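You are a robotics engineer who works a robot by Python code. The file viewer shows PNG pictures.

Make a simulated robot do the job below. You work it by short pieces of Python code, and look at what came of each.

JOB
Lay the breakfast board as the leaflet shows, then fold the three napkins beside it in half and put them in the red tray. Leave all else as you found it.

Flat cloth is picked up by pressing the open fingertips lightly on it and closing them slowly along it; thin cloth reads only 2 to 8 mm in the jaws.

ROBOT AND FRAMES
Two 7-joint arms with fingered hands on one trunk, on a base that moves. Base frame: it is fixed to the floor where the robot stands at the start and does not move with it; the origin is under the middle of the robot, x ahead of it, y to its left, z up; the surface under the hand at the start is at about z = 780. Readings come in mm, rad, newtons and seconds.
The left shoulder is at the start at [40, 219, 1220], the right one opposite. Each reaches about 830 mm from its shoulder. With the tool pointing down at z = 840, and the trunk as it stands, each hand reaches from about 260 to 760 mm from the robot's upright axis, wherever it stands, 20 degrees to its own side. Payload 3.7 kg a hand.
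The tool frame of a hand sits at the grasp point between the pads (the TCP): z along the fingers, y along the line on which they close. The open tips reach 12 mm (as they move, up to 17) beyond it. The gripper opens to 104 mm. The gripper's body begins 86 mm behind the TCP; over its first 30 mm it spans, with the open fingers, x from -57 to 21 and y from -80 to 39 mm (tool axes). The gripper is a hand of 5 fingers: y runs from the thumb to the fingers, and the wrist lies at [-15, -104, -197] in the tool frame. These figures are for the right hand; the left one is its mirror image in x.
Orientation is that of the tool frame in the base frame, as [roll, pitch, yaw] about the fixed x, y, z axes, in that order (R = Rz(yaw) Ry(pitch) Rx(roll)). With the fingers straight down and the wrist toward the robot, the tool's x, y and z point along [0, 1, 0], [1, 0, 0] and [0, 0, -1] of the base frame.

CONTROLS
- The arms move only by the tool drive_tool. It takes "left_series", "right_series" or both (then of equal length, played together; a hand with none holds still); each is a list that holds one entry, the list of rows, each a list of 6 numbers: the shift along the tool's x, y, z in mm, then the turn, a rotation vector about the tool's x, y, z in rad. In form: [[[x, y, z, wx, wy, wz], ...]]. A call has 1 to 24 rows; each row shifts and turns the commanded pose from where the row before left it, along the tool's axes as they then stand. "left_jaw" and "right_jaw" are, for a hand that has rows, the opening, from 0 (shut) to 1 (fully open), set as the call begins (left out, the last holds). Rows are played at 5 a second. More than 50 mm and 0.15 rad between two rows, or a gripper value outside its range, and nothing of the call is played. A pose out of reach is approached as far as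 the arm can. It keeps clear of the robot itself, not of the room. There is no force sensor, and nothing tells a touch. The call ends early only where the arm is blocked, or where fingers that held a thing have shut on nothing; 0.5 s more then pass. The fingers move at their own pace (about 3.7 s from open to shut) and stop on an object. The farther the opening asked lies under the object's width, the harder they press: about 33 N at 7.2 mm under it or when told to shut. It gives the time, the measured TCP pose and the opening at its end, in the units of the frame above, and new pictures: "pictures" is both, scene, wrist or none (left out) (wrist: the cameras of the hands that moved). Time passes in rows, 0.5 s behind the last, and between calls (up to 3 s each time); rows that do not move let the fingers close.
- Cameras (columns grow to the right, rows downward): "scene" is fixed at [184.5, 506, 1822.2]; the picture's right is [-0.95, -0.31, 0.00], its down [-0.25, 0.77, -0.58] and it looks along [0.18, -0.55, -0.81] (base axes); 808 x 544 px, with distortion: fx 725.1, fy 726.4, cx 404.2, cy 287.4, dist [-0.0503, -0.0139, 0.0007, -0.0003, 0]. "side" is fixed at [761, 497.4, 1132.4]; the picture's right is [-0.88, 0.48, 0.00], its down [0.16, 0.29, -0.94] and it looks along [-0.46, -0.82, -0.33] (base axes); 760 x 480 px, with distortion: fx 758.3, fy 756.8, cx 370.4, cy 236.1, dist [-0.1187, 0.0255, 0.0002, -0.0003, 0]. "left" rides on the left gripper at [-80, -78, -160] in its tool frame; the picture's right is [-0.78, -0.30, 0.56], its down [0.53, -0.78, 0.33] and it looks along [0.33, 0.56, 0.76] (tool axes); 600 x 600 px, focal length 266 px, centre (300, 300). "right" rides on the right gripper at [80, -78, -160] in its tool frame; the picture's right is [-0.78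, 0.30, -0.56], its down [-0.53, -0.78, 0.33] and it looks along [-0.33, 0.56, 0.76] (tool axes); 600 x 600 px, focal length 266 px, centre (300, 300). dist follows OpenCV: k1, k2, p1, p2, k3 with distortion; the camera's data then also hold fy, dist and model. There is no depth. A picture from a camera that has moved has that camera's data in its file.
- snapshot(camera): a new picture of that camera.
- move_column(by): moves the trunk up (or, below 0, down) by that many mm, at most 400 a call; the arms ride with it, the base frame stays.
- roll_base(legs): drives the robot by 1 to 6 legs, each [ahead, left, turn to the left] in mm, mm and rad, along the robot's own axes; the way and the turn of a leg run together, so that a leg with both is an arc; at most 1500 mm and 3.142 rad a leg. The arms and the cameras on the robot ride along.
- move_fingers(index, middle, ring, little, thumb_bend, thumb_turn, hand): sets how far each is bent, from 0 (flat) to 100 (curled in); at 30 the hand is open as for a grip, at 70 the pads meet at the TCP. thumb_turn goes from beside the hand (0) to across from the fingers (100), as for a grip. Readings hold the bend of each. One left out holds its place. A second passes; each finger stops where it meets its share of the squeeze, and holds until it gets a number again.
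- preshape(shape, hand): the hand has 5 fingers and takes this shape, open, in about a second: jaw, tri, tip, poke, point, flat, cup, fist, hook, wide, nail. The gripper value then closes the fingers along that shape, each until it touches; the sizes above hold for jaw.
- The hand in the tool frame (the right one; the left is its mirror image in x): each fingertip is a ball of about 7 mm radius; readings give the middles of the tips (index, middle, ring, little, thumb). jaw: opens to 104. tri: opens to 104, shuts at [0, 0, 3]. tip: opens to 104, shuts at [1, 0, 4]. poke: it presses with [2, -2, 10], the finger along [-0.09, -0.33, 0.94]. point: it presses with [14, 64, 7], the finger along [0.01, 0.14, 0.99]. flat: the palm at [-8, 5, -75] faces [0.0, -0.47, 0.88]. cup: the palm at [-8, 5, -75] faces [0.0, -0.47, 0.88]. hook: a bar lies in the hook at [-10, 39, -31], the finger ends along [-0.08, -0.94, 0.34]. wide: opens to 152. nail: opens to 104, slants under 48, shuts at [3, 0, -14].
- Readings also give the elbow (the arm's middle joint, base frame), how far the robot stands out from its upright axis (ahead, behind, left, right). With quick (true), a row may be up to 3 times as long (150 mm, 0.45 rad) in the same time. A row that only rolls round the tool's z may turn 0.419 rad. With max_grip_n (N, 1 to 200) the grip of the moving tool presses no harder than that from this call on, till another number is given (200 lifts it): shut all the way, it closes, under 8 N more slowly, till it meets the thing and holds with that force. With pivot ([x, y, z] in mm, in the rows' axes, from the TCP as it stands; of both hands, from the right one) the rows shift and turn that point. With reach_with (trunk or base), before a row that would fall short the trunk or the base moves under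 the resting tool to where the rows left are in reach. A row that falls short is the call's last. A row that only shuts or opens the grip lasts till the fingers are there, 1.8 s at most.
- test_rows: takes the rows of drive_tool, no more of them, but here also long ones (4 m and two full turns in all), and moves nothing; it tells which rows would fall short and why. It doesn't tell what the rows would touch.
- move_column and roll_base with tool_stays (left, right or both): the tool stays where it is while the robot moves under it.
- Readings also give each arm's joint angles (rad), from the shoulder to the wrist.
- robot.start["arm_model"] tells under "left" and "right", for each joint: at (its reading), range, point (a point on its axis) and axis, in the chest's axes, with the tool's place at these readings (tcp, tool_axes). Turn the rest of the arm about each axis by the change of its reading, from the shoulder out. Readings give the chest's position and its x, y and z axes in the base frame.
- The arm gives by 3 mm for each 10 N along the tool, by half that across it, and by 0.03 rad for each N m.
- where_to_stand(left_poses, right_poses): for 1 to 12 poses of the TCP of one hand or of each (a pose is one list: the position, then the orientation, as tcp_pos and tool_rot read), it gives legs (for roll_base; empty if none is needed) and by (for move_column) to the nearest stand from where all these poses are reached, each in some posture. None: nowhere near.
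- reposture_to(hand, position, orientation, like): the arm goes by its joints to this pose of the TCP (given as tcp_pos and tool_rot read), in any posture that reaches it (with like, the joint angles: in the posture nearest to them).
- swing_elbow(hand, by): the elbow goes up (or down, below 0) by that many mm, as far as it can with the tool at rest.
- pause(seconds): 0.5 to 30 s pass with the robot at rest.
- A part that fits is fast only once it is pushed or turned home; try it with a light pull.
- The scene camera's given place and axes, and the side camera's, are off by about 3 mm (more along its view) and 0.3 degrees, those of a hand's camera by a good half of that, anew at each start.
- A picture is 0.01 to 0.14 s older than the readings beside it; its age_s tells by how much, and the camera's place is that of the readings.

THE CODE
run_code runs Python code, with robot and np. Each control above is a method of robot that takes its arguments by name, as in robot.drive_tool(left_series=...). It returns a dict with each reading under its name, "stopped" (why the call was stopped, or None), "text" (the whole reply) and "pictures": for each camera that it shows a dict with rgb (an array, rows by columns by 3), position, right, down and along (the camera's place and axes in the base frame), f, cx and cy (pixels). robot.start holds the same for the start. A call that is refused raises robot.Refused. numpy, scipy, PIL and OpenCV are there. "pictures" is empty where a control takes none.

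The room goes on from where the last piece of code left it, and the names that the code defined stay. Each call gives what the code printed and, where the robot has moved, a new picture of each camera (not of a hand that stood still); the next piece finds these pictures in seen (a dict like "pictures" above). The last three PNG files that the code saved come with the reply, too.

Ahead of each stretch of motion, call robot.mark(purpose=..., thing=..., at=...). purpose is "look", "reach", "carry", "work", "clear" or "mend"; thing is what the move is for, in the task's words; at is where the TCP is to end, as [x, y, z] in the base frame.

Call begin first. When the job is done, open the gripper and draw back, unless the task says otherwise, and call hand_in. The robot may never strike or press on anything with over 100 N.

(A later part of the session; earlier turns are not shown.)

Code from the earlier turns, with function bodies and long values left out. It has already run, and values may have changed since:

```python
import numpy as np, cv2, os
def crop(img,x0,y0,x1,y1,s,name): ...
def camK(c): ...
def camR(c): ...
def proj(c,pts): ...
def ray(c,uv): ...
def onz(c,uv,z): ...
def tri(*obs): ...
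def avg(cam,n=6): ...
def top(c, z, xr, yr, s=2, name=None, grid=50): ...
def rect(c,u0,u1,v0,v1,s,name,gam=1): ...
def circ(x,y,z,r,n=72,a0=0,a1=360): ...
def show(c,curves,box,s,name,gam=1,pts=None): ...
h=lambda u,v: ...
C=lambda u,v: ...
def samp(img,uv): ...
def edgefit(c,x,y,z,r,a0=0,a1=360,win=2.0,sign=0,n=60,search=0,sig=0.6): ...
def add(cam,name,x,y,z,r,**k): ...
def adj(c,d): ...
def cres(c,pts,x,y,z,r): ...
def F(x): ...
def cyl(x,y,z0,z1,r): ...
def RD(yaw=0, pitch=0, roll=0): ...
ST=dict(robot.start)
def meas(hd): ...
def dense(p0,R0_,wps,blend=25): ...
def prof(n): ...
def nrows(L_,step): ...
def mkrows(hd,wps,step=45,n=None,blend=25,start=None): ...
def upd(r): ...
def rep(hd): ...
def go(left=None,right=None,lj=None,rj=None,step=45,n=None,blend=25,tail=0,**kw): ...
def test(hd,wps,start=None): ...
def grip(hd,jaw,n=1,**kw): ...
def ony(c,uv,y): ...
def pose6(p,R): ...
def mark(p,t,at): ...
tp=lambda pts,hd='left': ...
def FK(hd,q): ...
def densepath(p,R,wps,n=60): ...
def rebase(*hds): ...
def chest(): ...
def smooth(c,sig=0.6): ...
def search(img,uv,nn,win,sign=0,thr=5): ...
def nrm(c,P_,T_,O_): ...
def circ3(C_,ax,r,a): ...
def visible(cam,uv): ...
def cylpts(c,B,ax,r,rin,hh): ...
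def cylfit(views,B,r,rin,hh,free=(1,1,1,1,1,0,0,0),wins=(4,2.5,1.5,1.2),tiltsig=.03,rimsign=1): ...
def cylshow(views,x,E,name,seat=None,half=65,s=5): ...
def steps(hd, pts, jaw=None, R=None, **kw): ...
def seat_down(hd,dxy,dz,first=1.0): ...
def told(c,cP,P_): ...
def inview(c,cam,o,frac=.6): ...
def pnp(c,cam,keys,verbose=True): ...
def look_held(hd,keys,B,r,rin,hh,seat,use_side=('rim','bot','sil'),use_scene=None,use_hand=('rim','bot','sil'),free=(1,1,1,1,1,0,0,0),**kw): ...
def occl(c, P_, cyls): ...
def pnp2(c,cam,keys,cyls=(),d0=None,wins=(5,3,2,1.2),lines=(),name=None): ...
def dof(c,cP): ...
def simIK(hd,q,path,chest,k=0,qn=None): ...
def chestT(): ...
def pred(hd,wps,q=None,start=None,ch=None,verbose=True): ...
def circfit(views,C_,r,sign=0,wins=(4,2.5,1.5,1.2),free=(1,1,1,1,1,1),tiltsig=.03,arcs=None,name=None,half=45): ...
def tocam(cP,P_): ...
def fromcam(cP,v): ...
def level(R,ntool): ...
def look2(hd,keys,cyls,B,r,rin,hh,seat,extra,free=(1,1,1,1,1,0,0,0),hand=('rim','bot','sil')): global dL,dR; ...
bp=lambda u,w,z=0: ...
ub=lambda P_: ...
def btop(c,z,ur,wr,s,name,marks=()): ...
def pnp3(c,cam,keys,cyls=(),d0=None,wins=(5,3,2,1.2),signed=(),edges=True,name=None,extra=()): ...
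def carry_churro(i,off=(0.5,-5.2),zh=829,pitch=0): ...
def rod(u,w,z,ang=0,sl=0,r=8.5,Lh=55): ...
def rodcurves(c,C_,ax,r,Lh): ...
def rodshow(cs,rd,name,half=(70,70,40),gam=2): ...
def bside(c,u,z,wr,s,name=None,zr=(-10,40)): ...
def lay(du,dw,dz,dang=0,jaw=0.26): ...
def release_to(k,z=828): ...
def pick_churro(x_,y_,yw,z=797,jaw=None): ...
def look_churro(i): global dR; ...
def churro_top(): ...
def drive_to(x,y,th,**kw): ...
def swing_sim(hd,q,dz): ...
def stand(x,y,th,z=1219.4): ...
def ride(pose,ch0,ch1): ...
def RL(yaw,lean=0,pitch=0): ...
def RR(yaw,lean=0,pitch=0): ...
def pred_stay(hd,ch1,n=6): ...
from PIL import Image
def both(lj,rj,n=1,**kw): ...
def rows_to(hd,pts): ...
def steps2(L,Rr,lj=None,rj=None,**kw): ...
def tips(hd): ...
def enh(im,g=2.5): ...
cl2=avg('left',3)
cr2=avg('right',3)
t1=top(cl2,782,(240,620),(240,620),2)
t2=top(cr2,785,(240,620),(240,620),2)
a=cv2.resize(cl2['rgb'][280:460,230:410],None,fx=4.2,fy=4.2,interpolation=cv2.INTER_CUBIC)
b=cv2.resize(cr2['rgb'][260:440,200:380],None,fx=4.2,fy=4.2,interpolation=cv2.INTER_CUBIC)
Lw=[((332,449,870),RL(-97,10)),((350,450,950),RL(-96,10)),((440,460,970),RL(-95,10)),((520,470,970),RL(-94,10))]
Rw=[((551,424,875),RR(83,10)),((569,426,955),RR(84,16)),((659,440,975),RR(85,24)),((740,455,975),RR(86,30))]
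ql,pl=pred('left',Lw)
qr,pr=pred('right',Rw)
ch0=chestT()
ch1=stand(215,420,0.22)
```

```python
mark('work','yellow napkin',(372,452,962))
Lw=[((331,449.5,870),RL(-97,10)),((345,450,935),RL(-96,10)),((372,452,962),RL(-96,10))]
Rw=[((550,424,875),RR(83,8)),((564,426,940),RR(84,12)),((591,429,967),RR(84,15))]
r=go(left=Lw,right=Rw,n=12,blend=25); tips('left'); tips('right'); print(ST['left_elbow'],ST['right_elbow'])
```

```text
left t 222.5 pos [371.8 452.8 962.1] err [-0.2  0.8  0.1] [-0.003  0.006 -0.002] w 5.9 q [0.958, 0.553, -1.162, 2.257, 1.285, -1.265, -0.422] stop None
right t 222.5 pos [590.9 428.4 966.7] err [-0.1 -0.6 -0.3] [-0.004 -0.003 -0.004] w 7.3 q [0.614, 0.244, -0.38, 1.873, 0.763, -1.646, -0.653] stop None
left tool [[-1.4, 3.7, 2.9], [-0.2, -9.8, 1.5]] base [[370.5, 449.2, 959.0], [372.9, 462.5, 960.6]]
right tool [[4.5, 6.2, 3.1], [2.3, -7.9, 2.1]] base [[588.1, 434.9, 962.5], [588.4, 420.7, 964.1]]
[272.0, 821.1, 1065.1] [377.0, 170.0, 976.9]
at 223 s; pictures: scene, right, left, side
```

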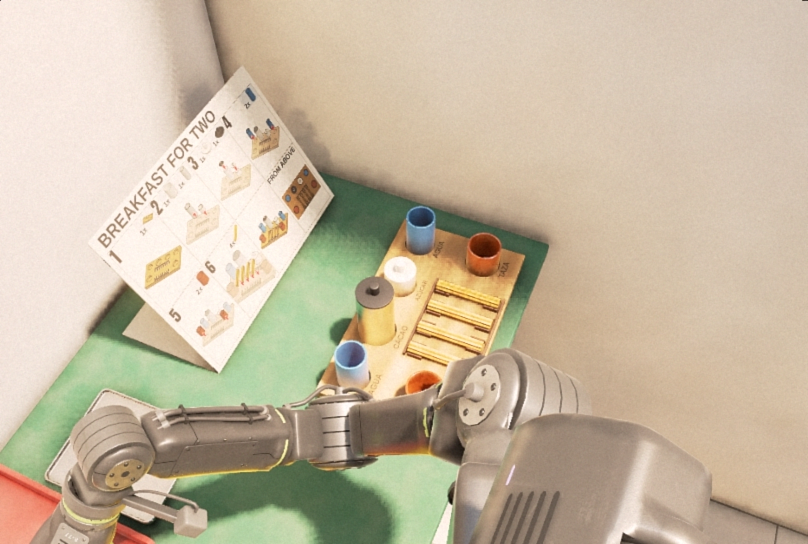

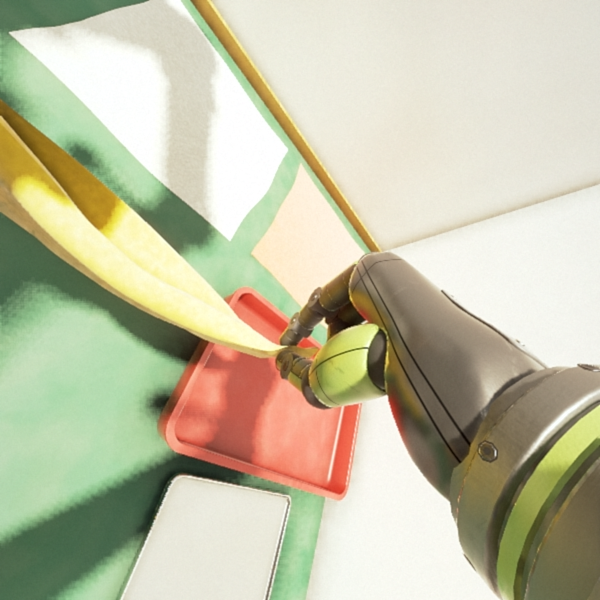

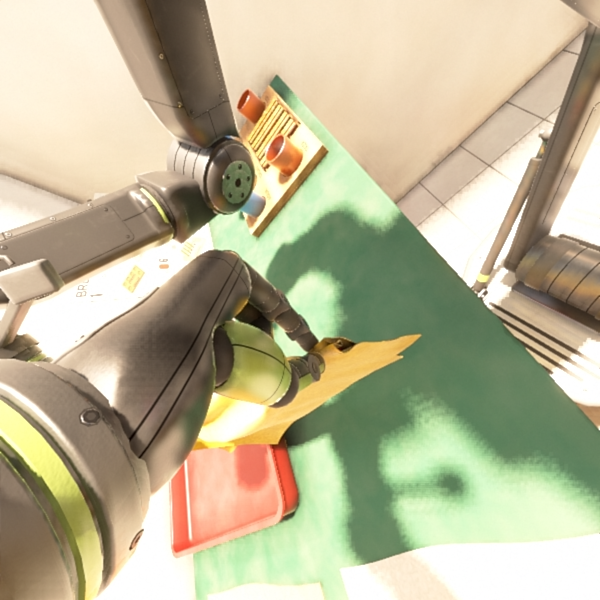

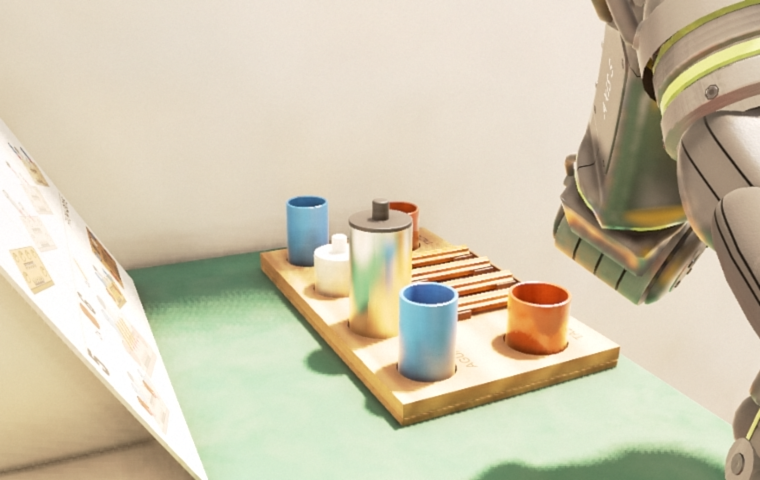

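```python
def plane(c,o,e1,e2,ur,vr,s=2,grid=20,name=None):
    us=np.arange(ur[0],ur[1],1/s); vs=np.arange(vr[1],vr[0],-1/s); U,V=np.meshgrid(us,vs)
    P=np.array(o)+U.ravel()[:,None]*np.array(e1)+V.ravel()[:,None]*np.array(e2)
    uv=proj(c,P).astype(np.float32)
    im=cv2.remap(c['rgb'],uv[:,0].reshape(U.shape),uv[:,1].reshape(U.shape),cv2.INTER_CUBIC)
    if grid:
        for u in range(int(np.ceil(ur[0]/grid)*grid),int(ur[1]),grid):
            cv2.putText(im,str(u),(int((u-ur[0])*s),10),0,0.35,(255,0,255),1)
            for v in range(int(np.ceil(vr[0]/grid)*grid),int(vr[1]),grid):
                cv2.drawMarker(im,(int((u-ur[0])*s),int((vr[1]-v)*s)),(255,0,255),cv2.MARKER_CROSS,5,1)
        for v in range(int(np.ceil(vr[0]/grid)*grid),int(vr[1]),grid): cv2.putText(im,str(v),(0,int((vr[1]-v)*s)),0,0.35,(255,0,255),1)
    if name: Image.fromarray(im).save(name)
    return im
cl3=avg('left',4); cr3=avg('right',4)
pl=np.array([371.7,456,960]); pr=np.array([586,425,960]); e1=(pr-pl)/np.linalg.norm(pr-pl)
plane(cl3,pl,e1,[0,0,1],(-80,300),(-200,40),3,name='a.png')
t1=top(cl3,819,(560,960),(280,600),2); t2=top(cr3,823,(560,960),(280,600),2)
Image.fromarray(np.hstack([t1,t2])).save('b.png')
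Image.fromarray(cv2.resize(cl3['rgb'][310:470,170:440],None,fx=5,fy=5,interpolation=cv2.INTER_CUBIC)).save('c.png')
```

```text
at 223 s; pictures: a.png, b.png, c.png
```

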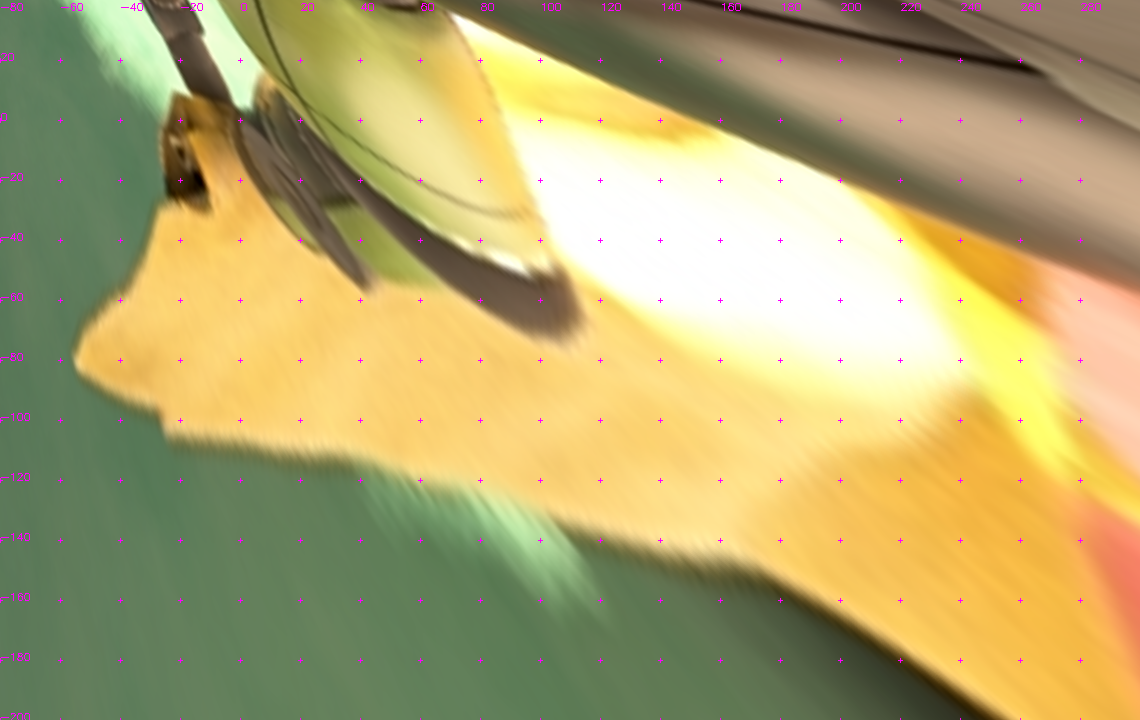

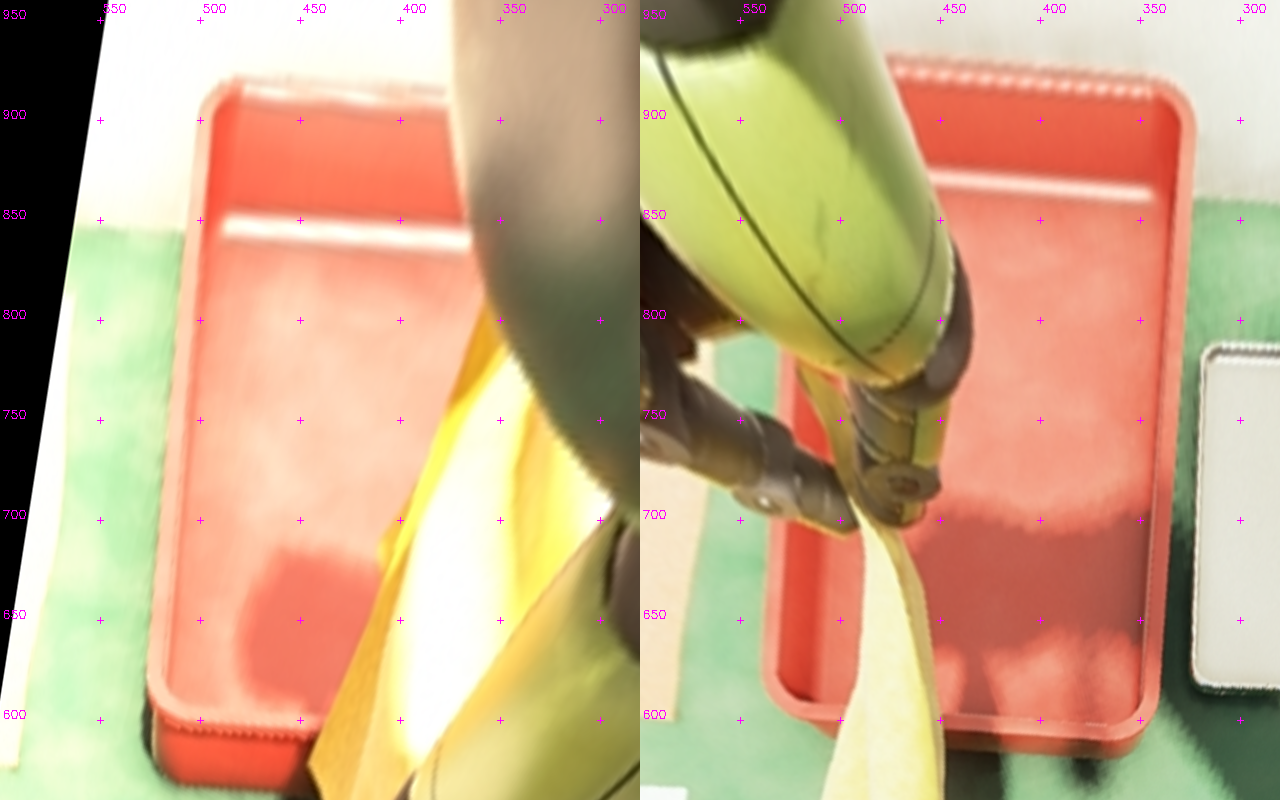

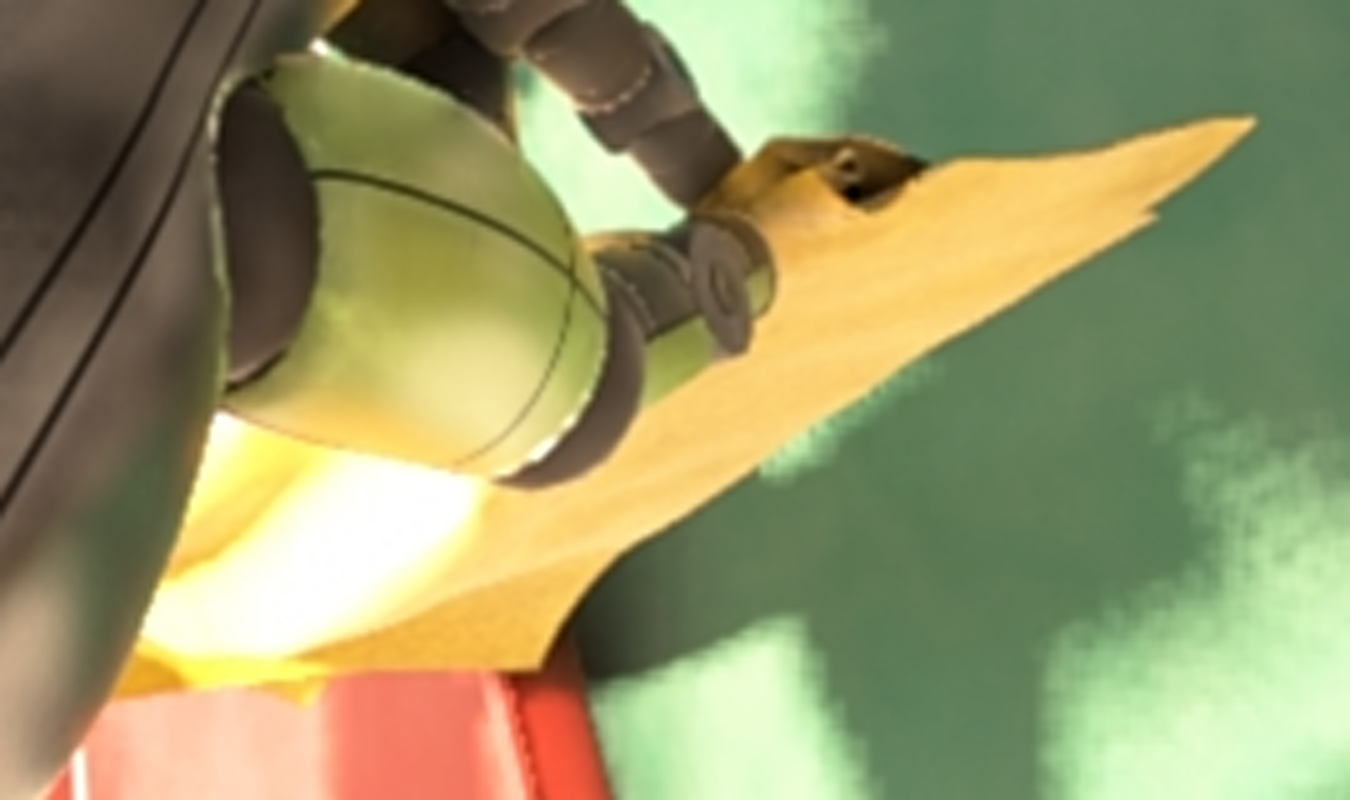

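```python
print(cl3['position'],cr3['position'])
for nm,uv in (('far +y corner',(278.6,443.6)),('small tip',(231.4,450.4)),('near corner A',(421,334)),('near corner B',(401.6,353.4)),('kink',(294,421))):
    print(nm,[onz(cl3,uv,z).round().tolist() for z in (900,880,860,840,820)])
Image.fromarray(cv2.resize(cr3['rgb'][80:400,0:340],None,fx=3.6,fy=3.6,interpolation=cv2.INTER_CUBIC)).save('c.png')
```

```text
[ 275.   541.1 1106.1] [ 464.   364.3 1099.8]
far +y corner [[[491.0, 474.0, 900.0]], [[512.0, 468.0, 880.0]], [[533.0, 461.0, 860.0]], [[554.0, 455.0, 840.0]], [[575.0, 448.0, 820.0]]]
small tip [[[570.0, 448.0, 900.0]], [[598.0, 439.0, 880.0]], [[627.0, 430.0, 860.0]], [[656.0, 421.0, 840.0]], [[684.0, 412.0, 820.0]]]
near corner A [[[313.0, 472.0, 900.0]], [[317.0, 465.0, 880.0]], [[320.0, 458.0, 860.0]], [[324.0, 451.0, 840.0]], [[328.0, 445.0, 820.0]]]
near corner B [[[334.0, 475.0, 900.0]], [[339.0, 468.0, 880.0]], [[345.0, 462.0, 860.0]], [[351.0, 455.0, 840.0]], [[357.0, 449.0, 820.0]]]
kink [[[461.0, 465.0, 900.0]], [[479.0, 458.0, 880.0]], [[497.0, 451.0, 860.0]], [[516.0, 443.0, 840.0]], [[534.0, 436.0, 820.0]]]
at 223 s; pictures: c.png
```

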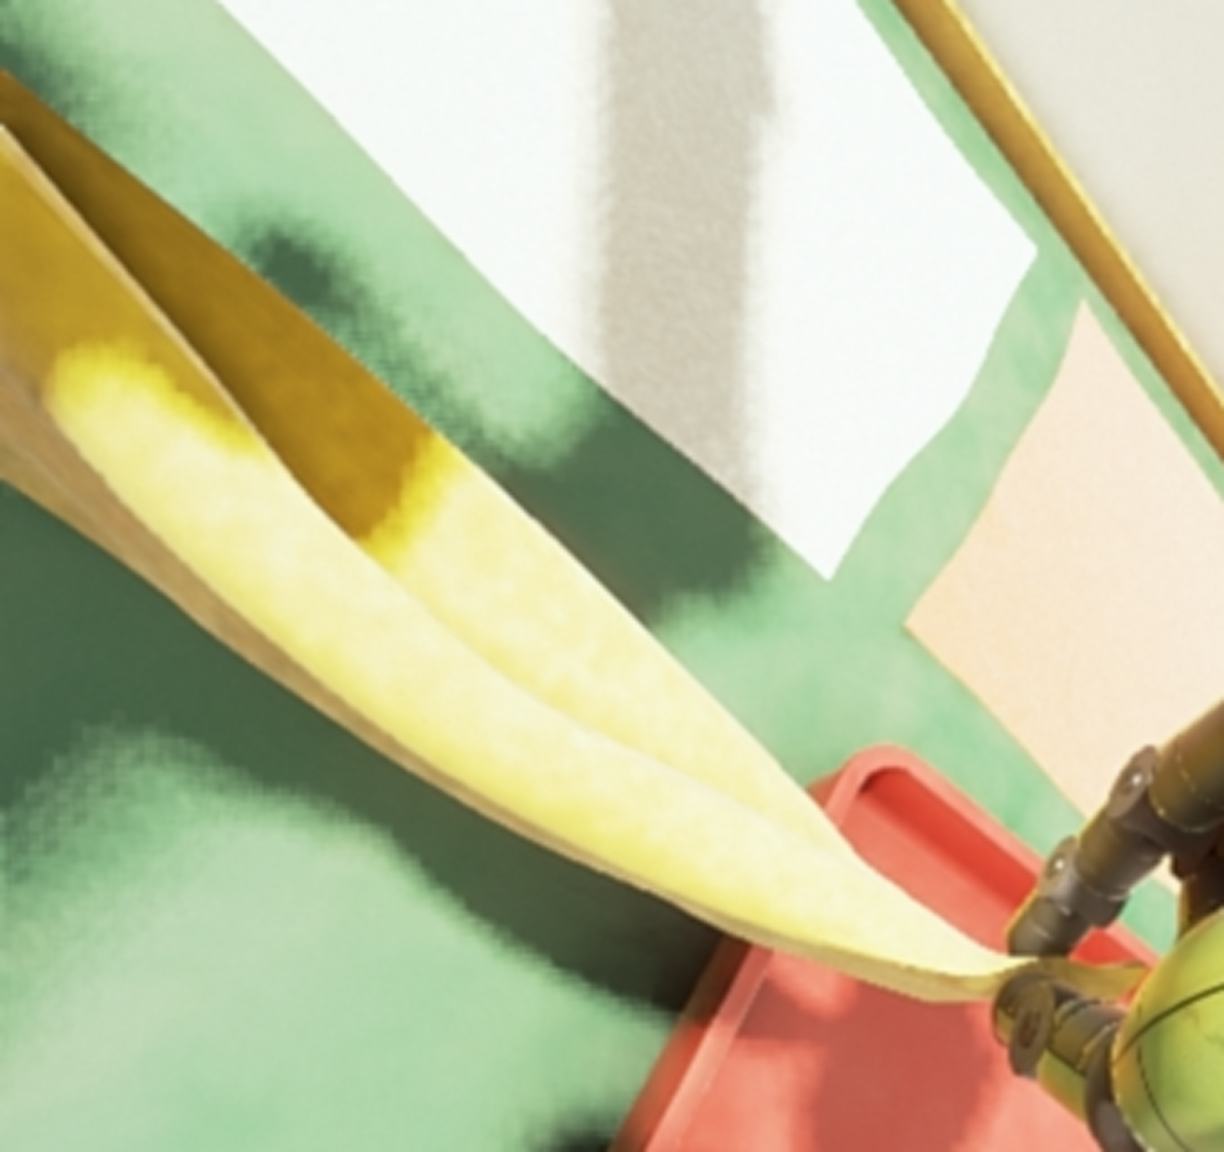

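```python
Lw=[((400,445,988),RL(-96,10)),((460,415,990),RL(-95,10)),((520,385,990),RL(-94,10))]
Rw=[((619,424,993),RR(84,18)),((679,396,995),RR(85,22)),((739,368,995),RR(86,25))]
ql,pl=pred('left',Lw); qr,pr=pred('right',Rw)
ch0=chestT(); ch1=stand(215,405,0.223)
print('after base')
for hd,q,p,W in (('left',ql,pl,[((651,375,930),RL(-94,10)),((655,410,870),None),((660,470,800),RL(-94,10,-10))]),('right',qr,pr,[((868,345,935),RR(86,25)),((870,400,875),None),((875,470,805),RR(86,25,15)),((850,420,797),RR(86,10,0))])):
    p1=ride(p,ch0,ch1); print(p1[0].round()); pred(hd,W,q,p1,ch1)
```

```text
[400. 445. 988.] q [ 1.04  0.48 -1.13  2.16  1.36 -1.3  -0.44] elb [ 297.  808. 1079.] ey 808.0 822.0 ez 1064.0 margin j4 0.26 res 0.0
[460. 415. 990.] q [ 1.1   0.33 -1.14  1.9   1.36 -1.3  -0.52] elb [ 329.  769. 1087.] ey 769.0 808.0 ez 1079.0 margin j4 0.35 res 0.0
[520. 385. 990.] q [ 1.15  0.18 -1.15  1.61  1.38 -1.28 -0.64] elb [ 355.  725. 1099.] ey 725.0 769.0 ez 1087.0 margin j2 0.58 res 0.0
[619. 424. 993.] q [ 0.7   0.25 -0.36  1.8   0.78 -1.64 -0.7 ] elb [397. 174. 995.] ey 171.0 174.0 ez 977.0 margin j6 0.36 res 0.0
[679. 396. 995.] q [ 0.77  0.29 -0.33  1.62  0.82 -1.55 -0.88] elb [ 413.  162. 1013.] ey 162.0 174.0 ez 995.0 margin j6 0.36 res 0.0
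[739. 368. 995.] q [ 0.86  0.32 -0.3   1.39  0.86 -1.45 -1.08] elb [ 431.  158. 1037.] ey 158.0 162.0 ez 1013.0 margin j6 0.46 res 0.0
after base
[647. 390. 991.]
[651. 375. 930.] q [ 1.06  0.14 -1.21  1.53  1.31 -1.18 -0.71] elb [ 471.  715. 1072.] ey 715.0 729.0 ez 1072.0 margin j2 0.54 res 0.0
[655. 410. 870.] q [ 0.97  0.22 -1.23  1.48  1.31 -1.1  -0.86] elb [ 448.  734. 1047.] ey 715.0 734.0 ez 1047.0 margin j2 0.54 res 0.0
[660. 470. 800.] q [ 0.93  0.26 -1.32  1.38  1.23 -1.09 -0.95] elb [ 437.  745. 1039.] ey 734.0 745.0 ez 1039.0 margin j2 0.62 res 0.0
[866. 374. 997.]
[868. 345. 935.] q [ 0.75  0.36 -0.27  1.34  0.89 -1.35 -1.2 ] elb [ 536.  146. 1014.] ey 146.0 163.0 ez 1014.0 margin j6 0.55 res 0.0
[870. 400. 875.] q [ 0.73  0.24 -0.34  1.19  0.81 -1.18 -1.23] elb [ 531.  183. 1001.] ey 146.0 183.0 ez 1001.0 margin j2 0.64 res 0.0
[875. 470. 805.] q [ 0.71  0.08 -0.25  0.83  1.05 -0.86 -1.59] elb [520. 230. 992.] ey 183.0 230.0 ez 991.0 margin j2 0.48 res 0.0
[850. 420. 797.] q [ 0.83  0.13 -0.35  0.76  0.91 -1.16 -1.33] elb [ 548.  220. 1021.] ey 220.0 230.0 ez 992.0 margin j2 0.48 res 0.0
at 223 s; pictures: none, as the robot has not moved
```

```python
mark('carry','yellow napkin',(647,390,990))
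r=go(left=Lw,right=Rw,n=8,blend=25); print(ST['left_elbow'],ST['right_elbow'])
if not r['stopped'] and ST['left_width']>2 and ST['right_width']>2:
    drive_to(213,405,0.223); print(ST['left_width'],ST['right_width'],ST['left_elbow'],ST['right_elbow'],ST['chest position'])
cl3=avg('left',4); cr3=avg('right',4)
t1=top(cl3,819,(560,960),(280,600),2); t2=top(cr3,823,(560,960),(280,600),2)
Image.fromarray(np.hstack([t1,t2])).save('b.png')
```

```text
left t 225.7 pos [519.9 386.3 990.6] err [-0.1  1.3  0.6] [-0.002 -0.    -0.005] w 3.9 q [1.15, 0.187, -1.141, 1.63, 1.379, -1.283, -0.637] stop None
right t 225.7 pos [738.2 368.8 995.6] err [-0.8  0.8  0.6] [ 0.001 -0.004 -0.002] w 7.3 q [0.859, 0.328, -0.316, 1.412, 0.871, -1.449, -1.059] stop None
[352.1, 726.9, 1099.1] [429.0, 154.1, 1037.0]
None [215.0, 402.3, 0.223] [648.1, 390.8, 990.2] [866.2, 373.9, 995.6]
3.9 7.3 [478.9, 731.0, 1099.1] [558.0, 159.0, 1036.9] [218.4, 404.2, 1218.9]
at 228 s; pictures: scene, right, left, side, b.png
```

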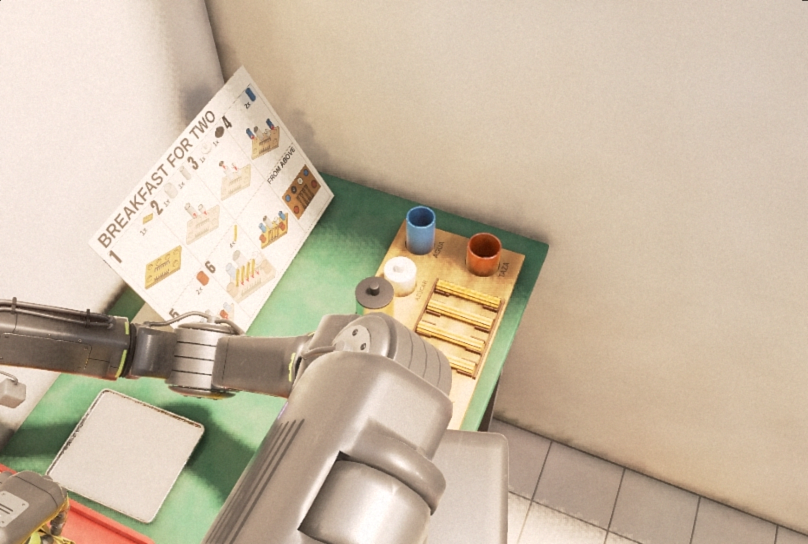

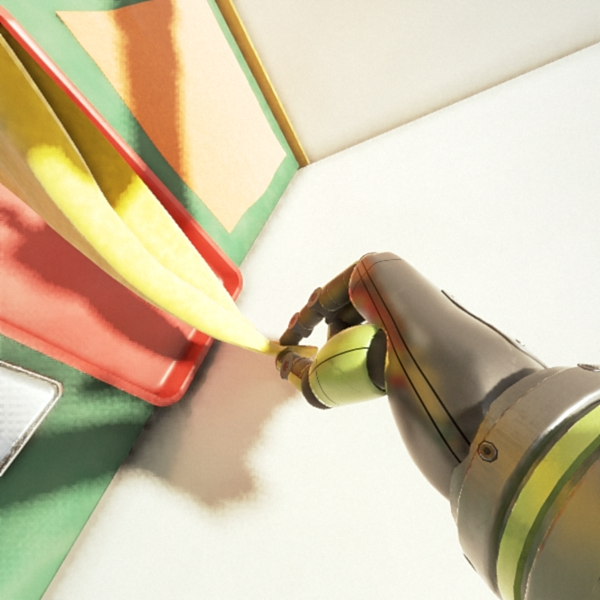

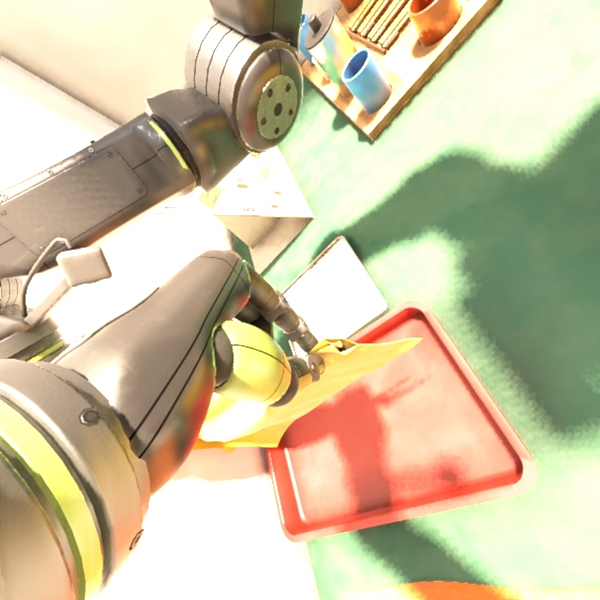

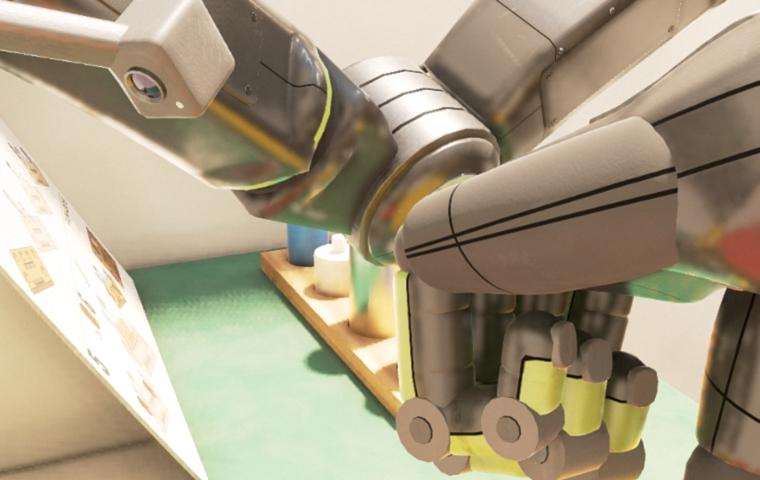

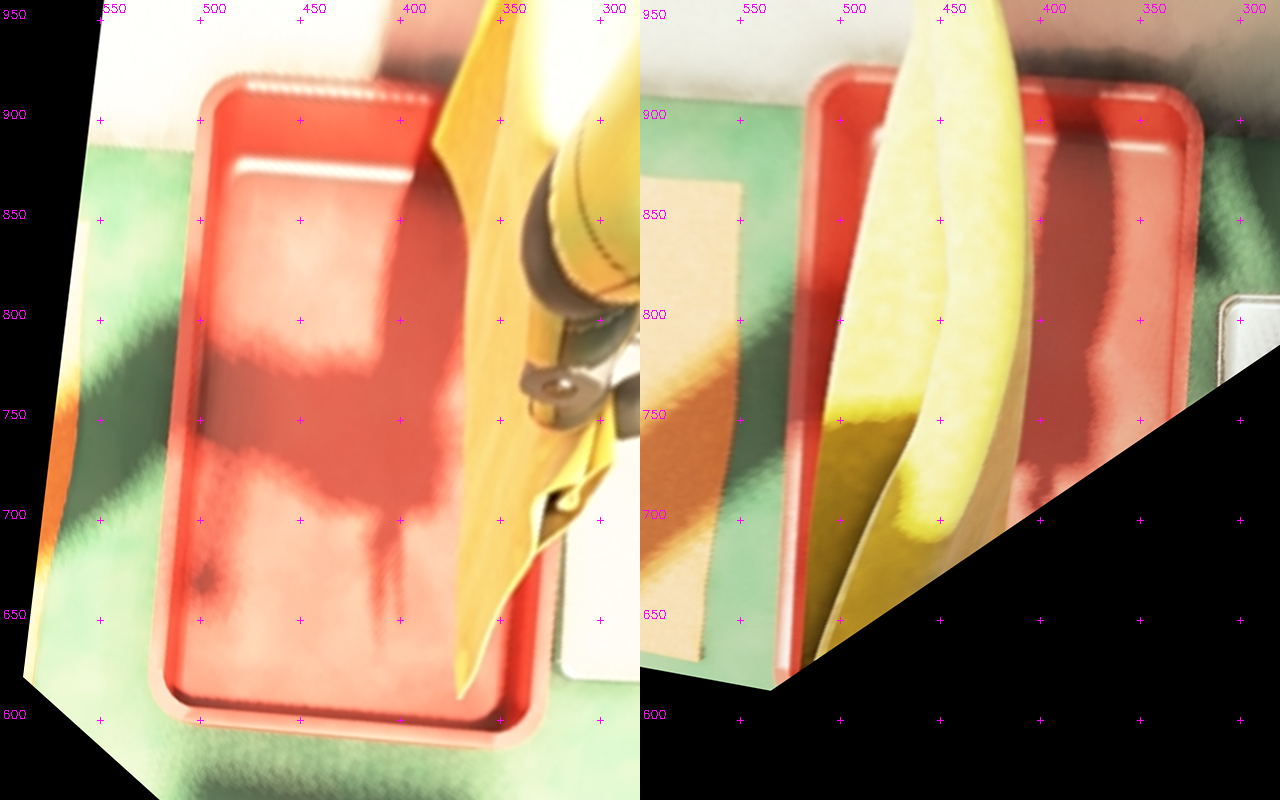

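```python
rebase()
mark('carry','yellow napkin',(658,438,798))
Lp=[((651,374,978),RL(-94,10,0)),((654,356,960),RL(-95,10,0)),((655,350,940),RL(-95,10,0)),((655,350,925),RL(-95,10,1)),((655.5,351,910),RL(-94,10,2)),((656,353,895),RL(-93,10,3)),((656,361,878),RL(-92,10,5)),((656.5,372,862),RL(-91,10,7))]
Rp=[((869,353,983),RR(86,25,0)),((870,332,965),RR(85,25,0)),((871,324,945),RR(85,25,0)),((871.5,328,930),RR(85,25,1)),((872.5,346,915),RR(86,25,2)),((873.5,366,900),RR(86,25,3)),((874,385,883),RR(87,25,4)),((874,402,867),RR(87,25,5))]
r=steps2(Lp,Rp); print(ST['left_elbow'],ST['right_elbow'])
cl3=avg('left',3); cr3=avg('right',3)
t1=top(cl3,786,(560,960),(280,600),2); t2=top(cr3,790,(560,960),(280,600),2)
Image.fromarray(np.hstack([t1,t2])).save('b.png')
```

```text
left t 230.3 pos [655.9 372.5 861.9] err [-0.6  0.5 -0.1] [ 0.    -0.004  0.002] w 3.9 q [0.89, 0.18, -1.201, 1.464, 1.286, -0.997, -0.845] stop None
right t 230.3 pos [873.4 401.8 867. ] err [-0.6 -0.2  0. ] [-0.004 -0.003 -0.002] w 7.3 q [0.703, 0.246, -0.321, 1.175, 0.904, -1.121, -1.295] stop None
[440.0, 718.9, 1027.0] [526.1, 176.9, 996.1]
at 230 s; pictures: scene, right, left, side, b.png
```

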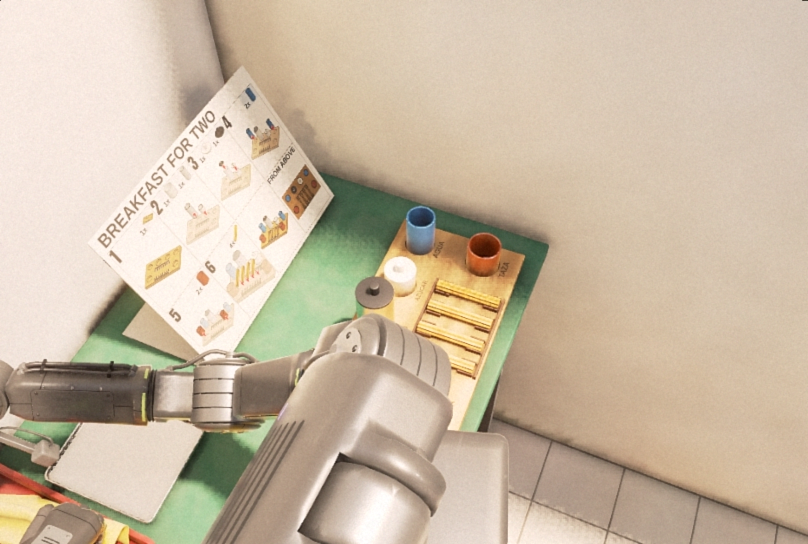

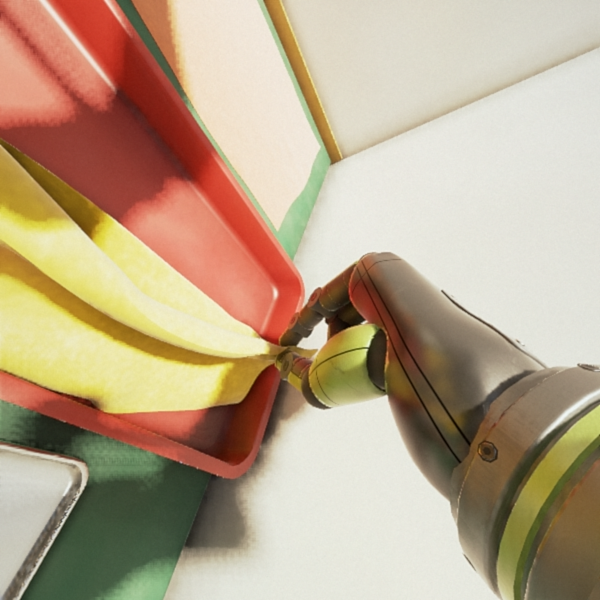

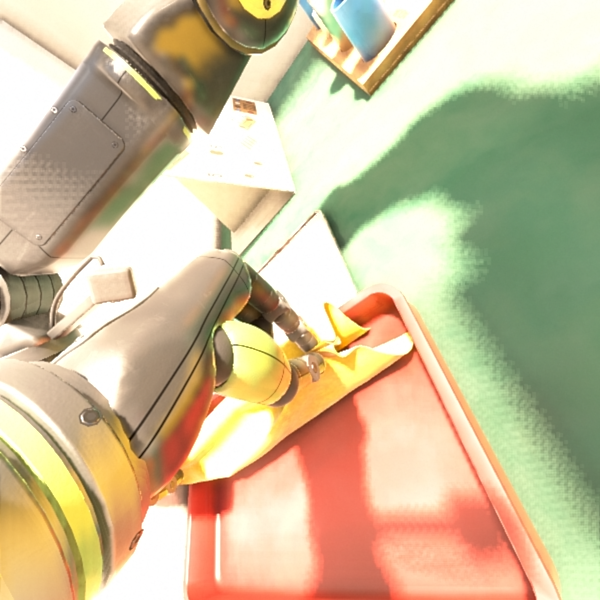

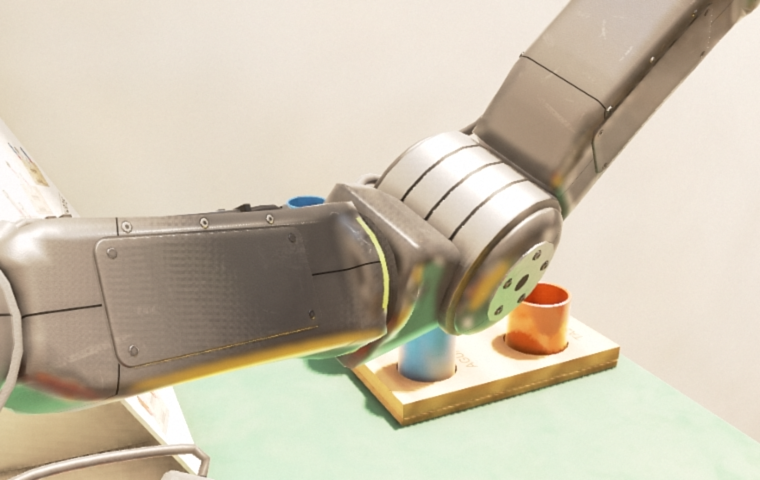

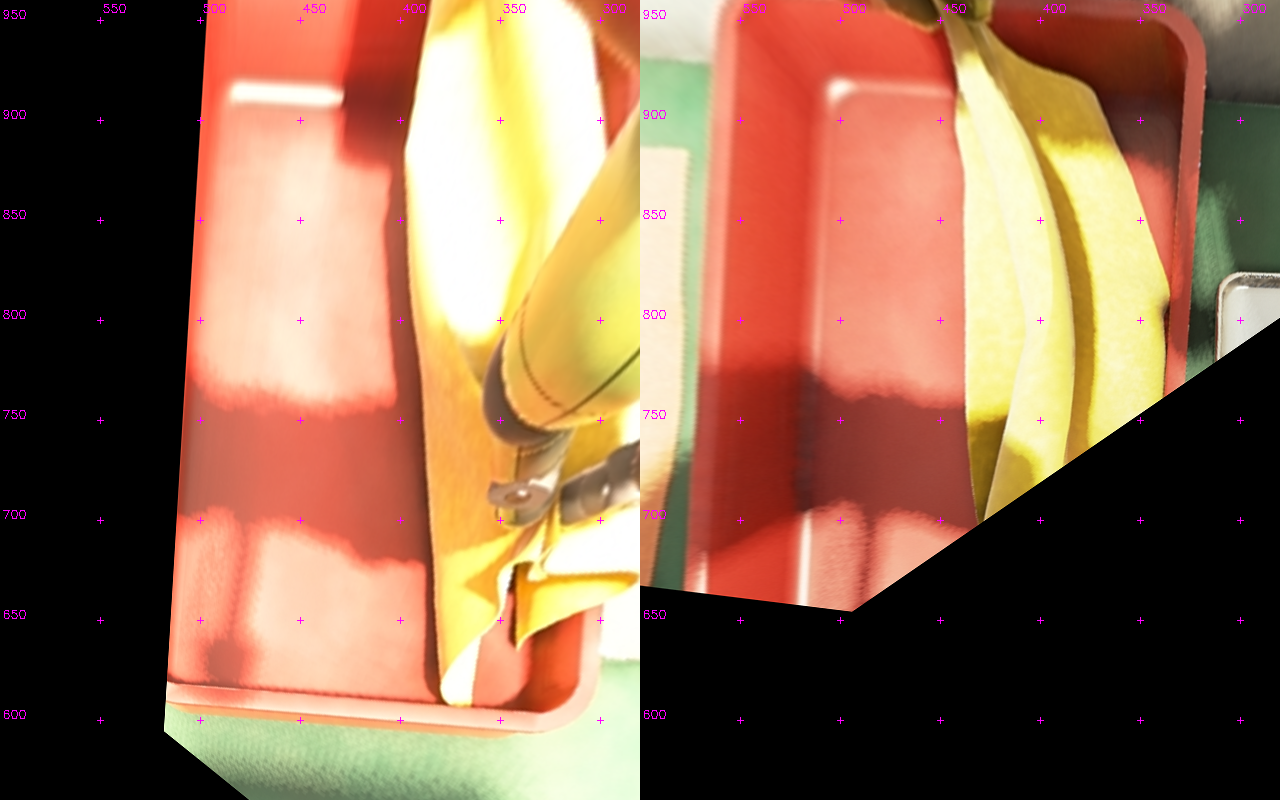

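```python
Lp=[((658,392,850),RL(-90,10,9)),((659,412,836),RL(-89,10,11)),((660,430,821),RL(-88,10,13)),((661,443,808),RL(-88,10,15)),((661,449,801),RL(-88,10,15))]
Rp=[((875,423,853),RR(88,25,6)),((876,442,839),RR(88,25,7)),((877,459,825),RR(88,25,8)),((877.5,471,812),RR(88,25,9)),((877.5,476,805),RR(88,25,10))]
r=steps2(Lp,Rp); print(ST['left_elbow'],ST['right_elbow'])
def look(zl=786,zr=790,xr=(560,960),yr=(280,600),n=3,s=2):
    global cl3,cr3
    cl3=avg('left',n); cr3=avg('right',n)
    t1=top(cl3,zl,xr,yr,s); t2=top(cr3,zr,xr,yr,s)
    Image.fromarray(np.hstack([t1,t2])).save('b.png')
look()
```

```text
left t 232.4 pos [660.2 448.9 800.9] err [-0.8 -0.1 -0.1] [-0.002  0.001  0.003] w 2.0 q [0.717, 0.337, -1.077, 1.367, 1.525, -0.897, -1.241] stop None
right t 232.4 pos [878.  475.7 805.2] err [ 0.5 -0.3  0.2] [-0.    -0.006  0.003] w 7.3 q [0.754, 0.075, -0.323, 0.815, 0.991, -0.881, -1.532] stop None
[387.9, 757.9, 996.0] [529.9, 233.1, 1002.2]
at 232 s; pictures: scene, right, left, side, b.png
```

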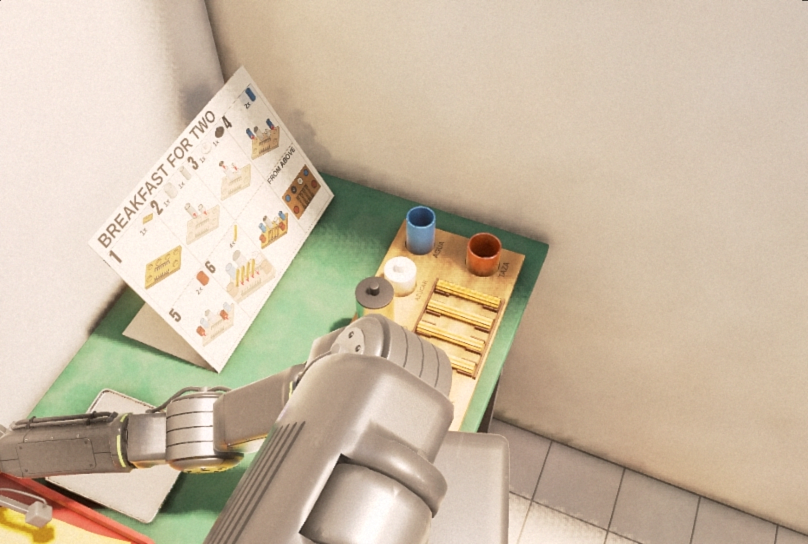

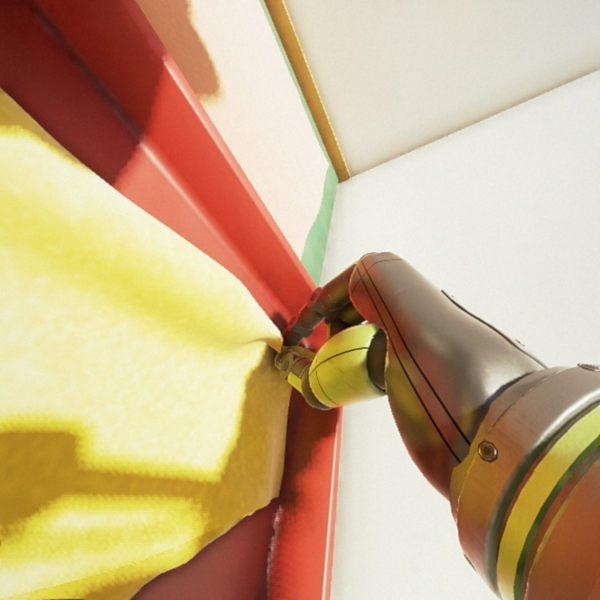

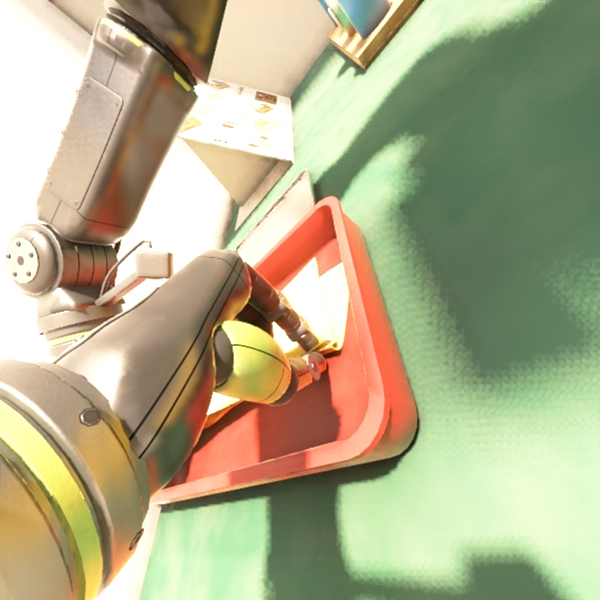

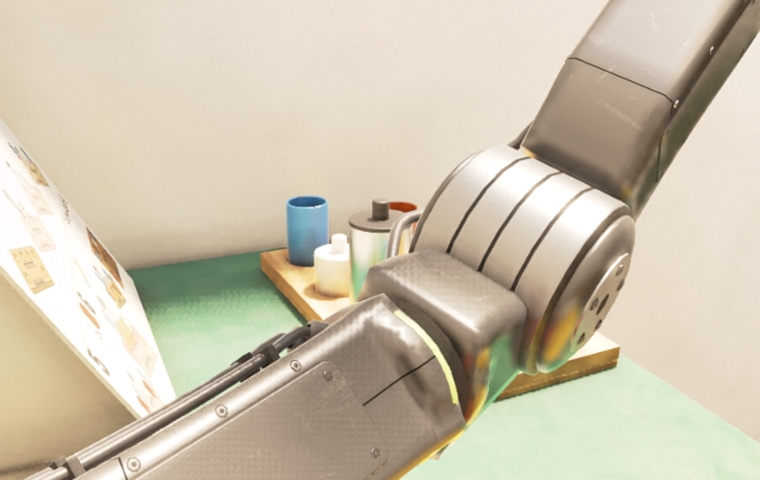

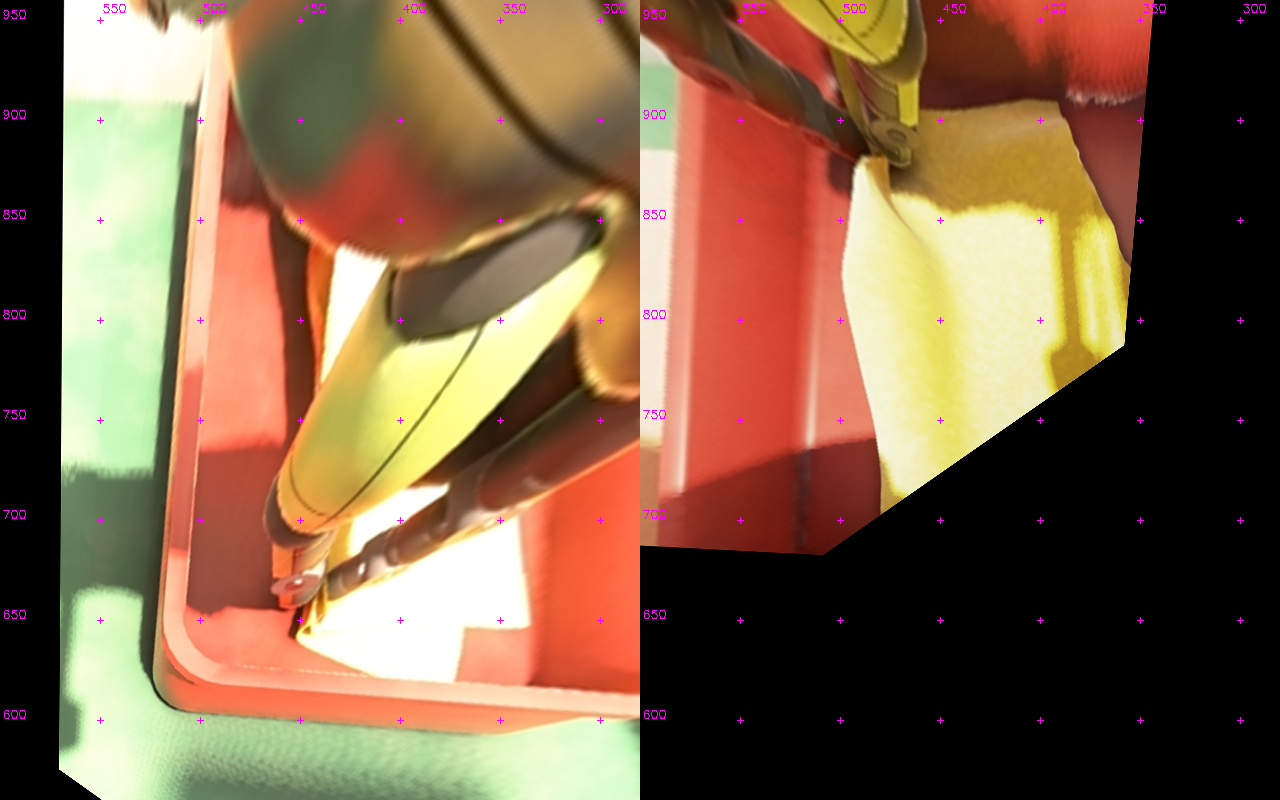

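```python
mark('clear','yellow napkin',(672,430,900))
Lp=[(661,449,800),(661,450,800),(661,451,800),(661,452,802),(661,452,812),(662,452,835),((665,445,865),RL(-90,10,10)),((670,432,890),RL(-92,10,5)),((674,420,905),RL(-94,10,0))]
Rp=[(877.5,474,804),(877.5,471,804),(877.5,468,804),(877.5,467,806),(877,467,816),(876,465,838),((872,455,862),RR(88,23,7)),((866,440,885),RR(87,21,4)),((860,425,900),RR(86,18,0))]
r=steps2(Lp,Rp,0.25,0.25); print(ST['left_elbow'],ST['right_elbow'])
look(787,790,n=4)
```

```text
left t 235.3 pos [673.7 419.6 904.8] err [-0.3 -0.4 -0.2] [ 0.    -0.002 -0.002] w 28.3 q [1.037, 0.225, -1.194, 1.475, 1.37, -1.159, -0.866] stop None
right t 235.3 pos [859.9 424.2 899.3] err [-0.1 -0.8 -0.7] [ 0.004  0.002 -0.001] w 25.9 q [0.82, 0.208, -0.384, 1.164, 0.843, -1.295, -1.105] stop None
[460.1, 739.0, 1066.9] [549.0, 196.1, 1021.0]
at 235 s; pictures: scene, right, left, side, b.png
```

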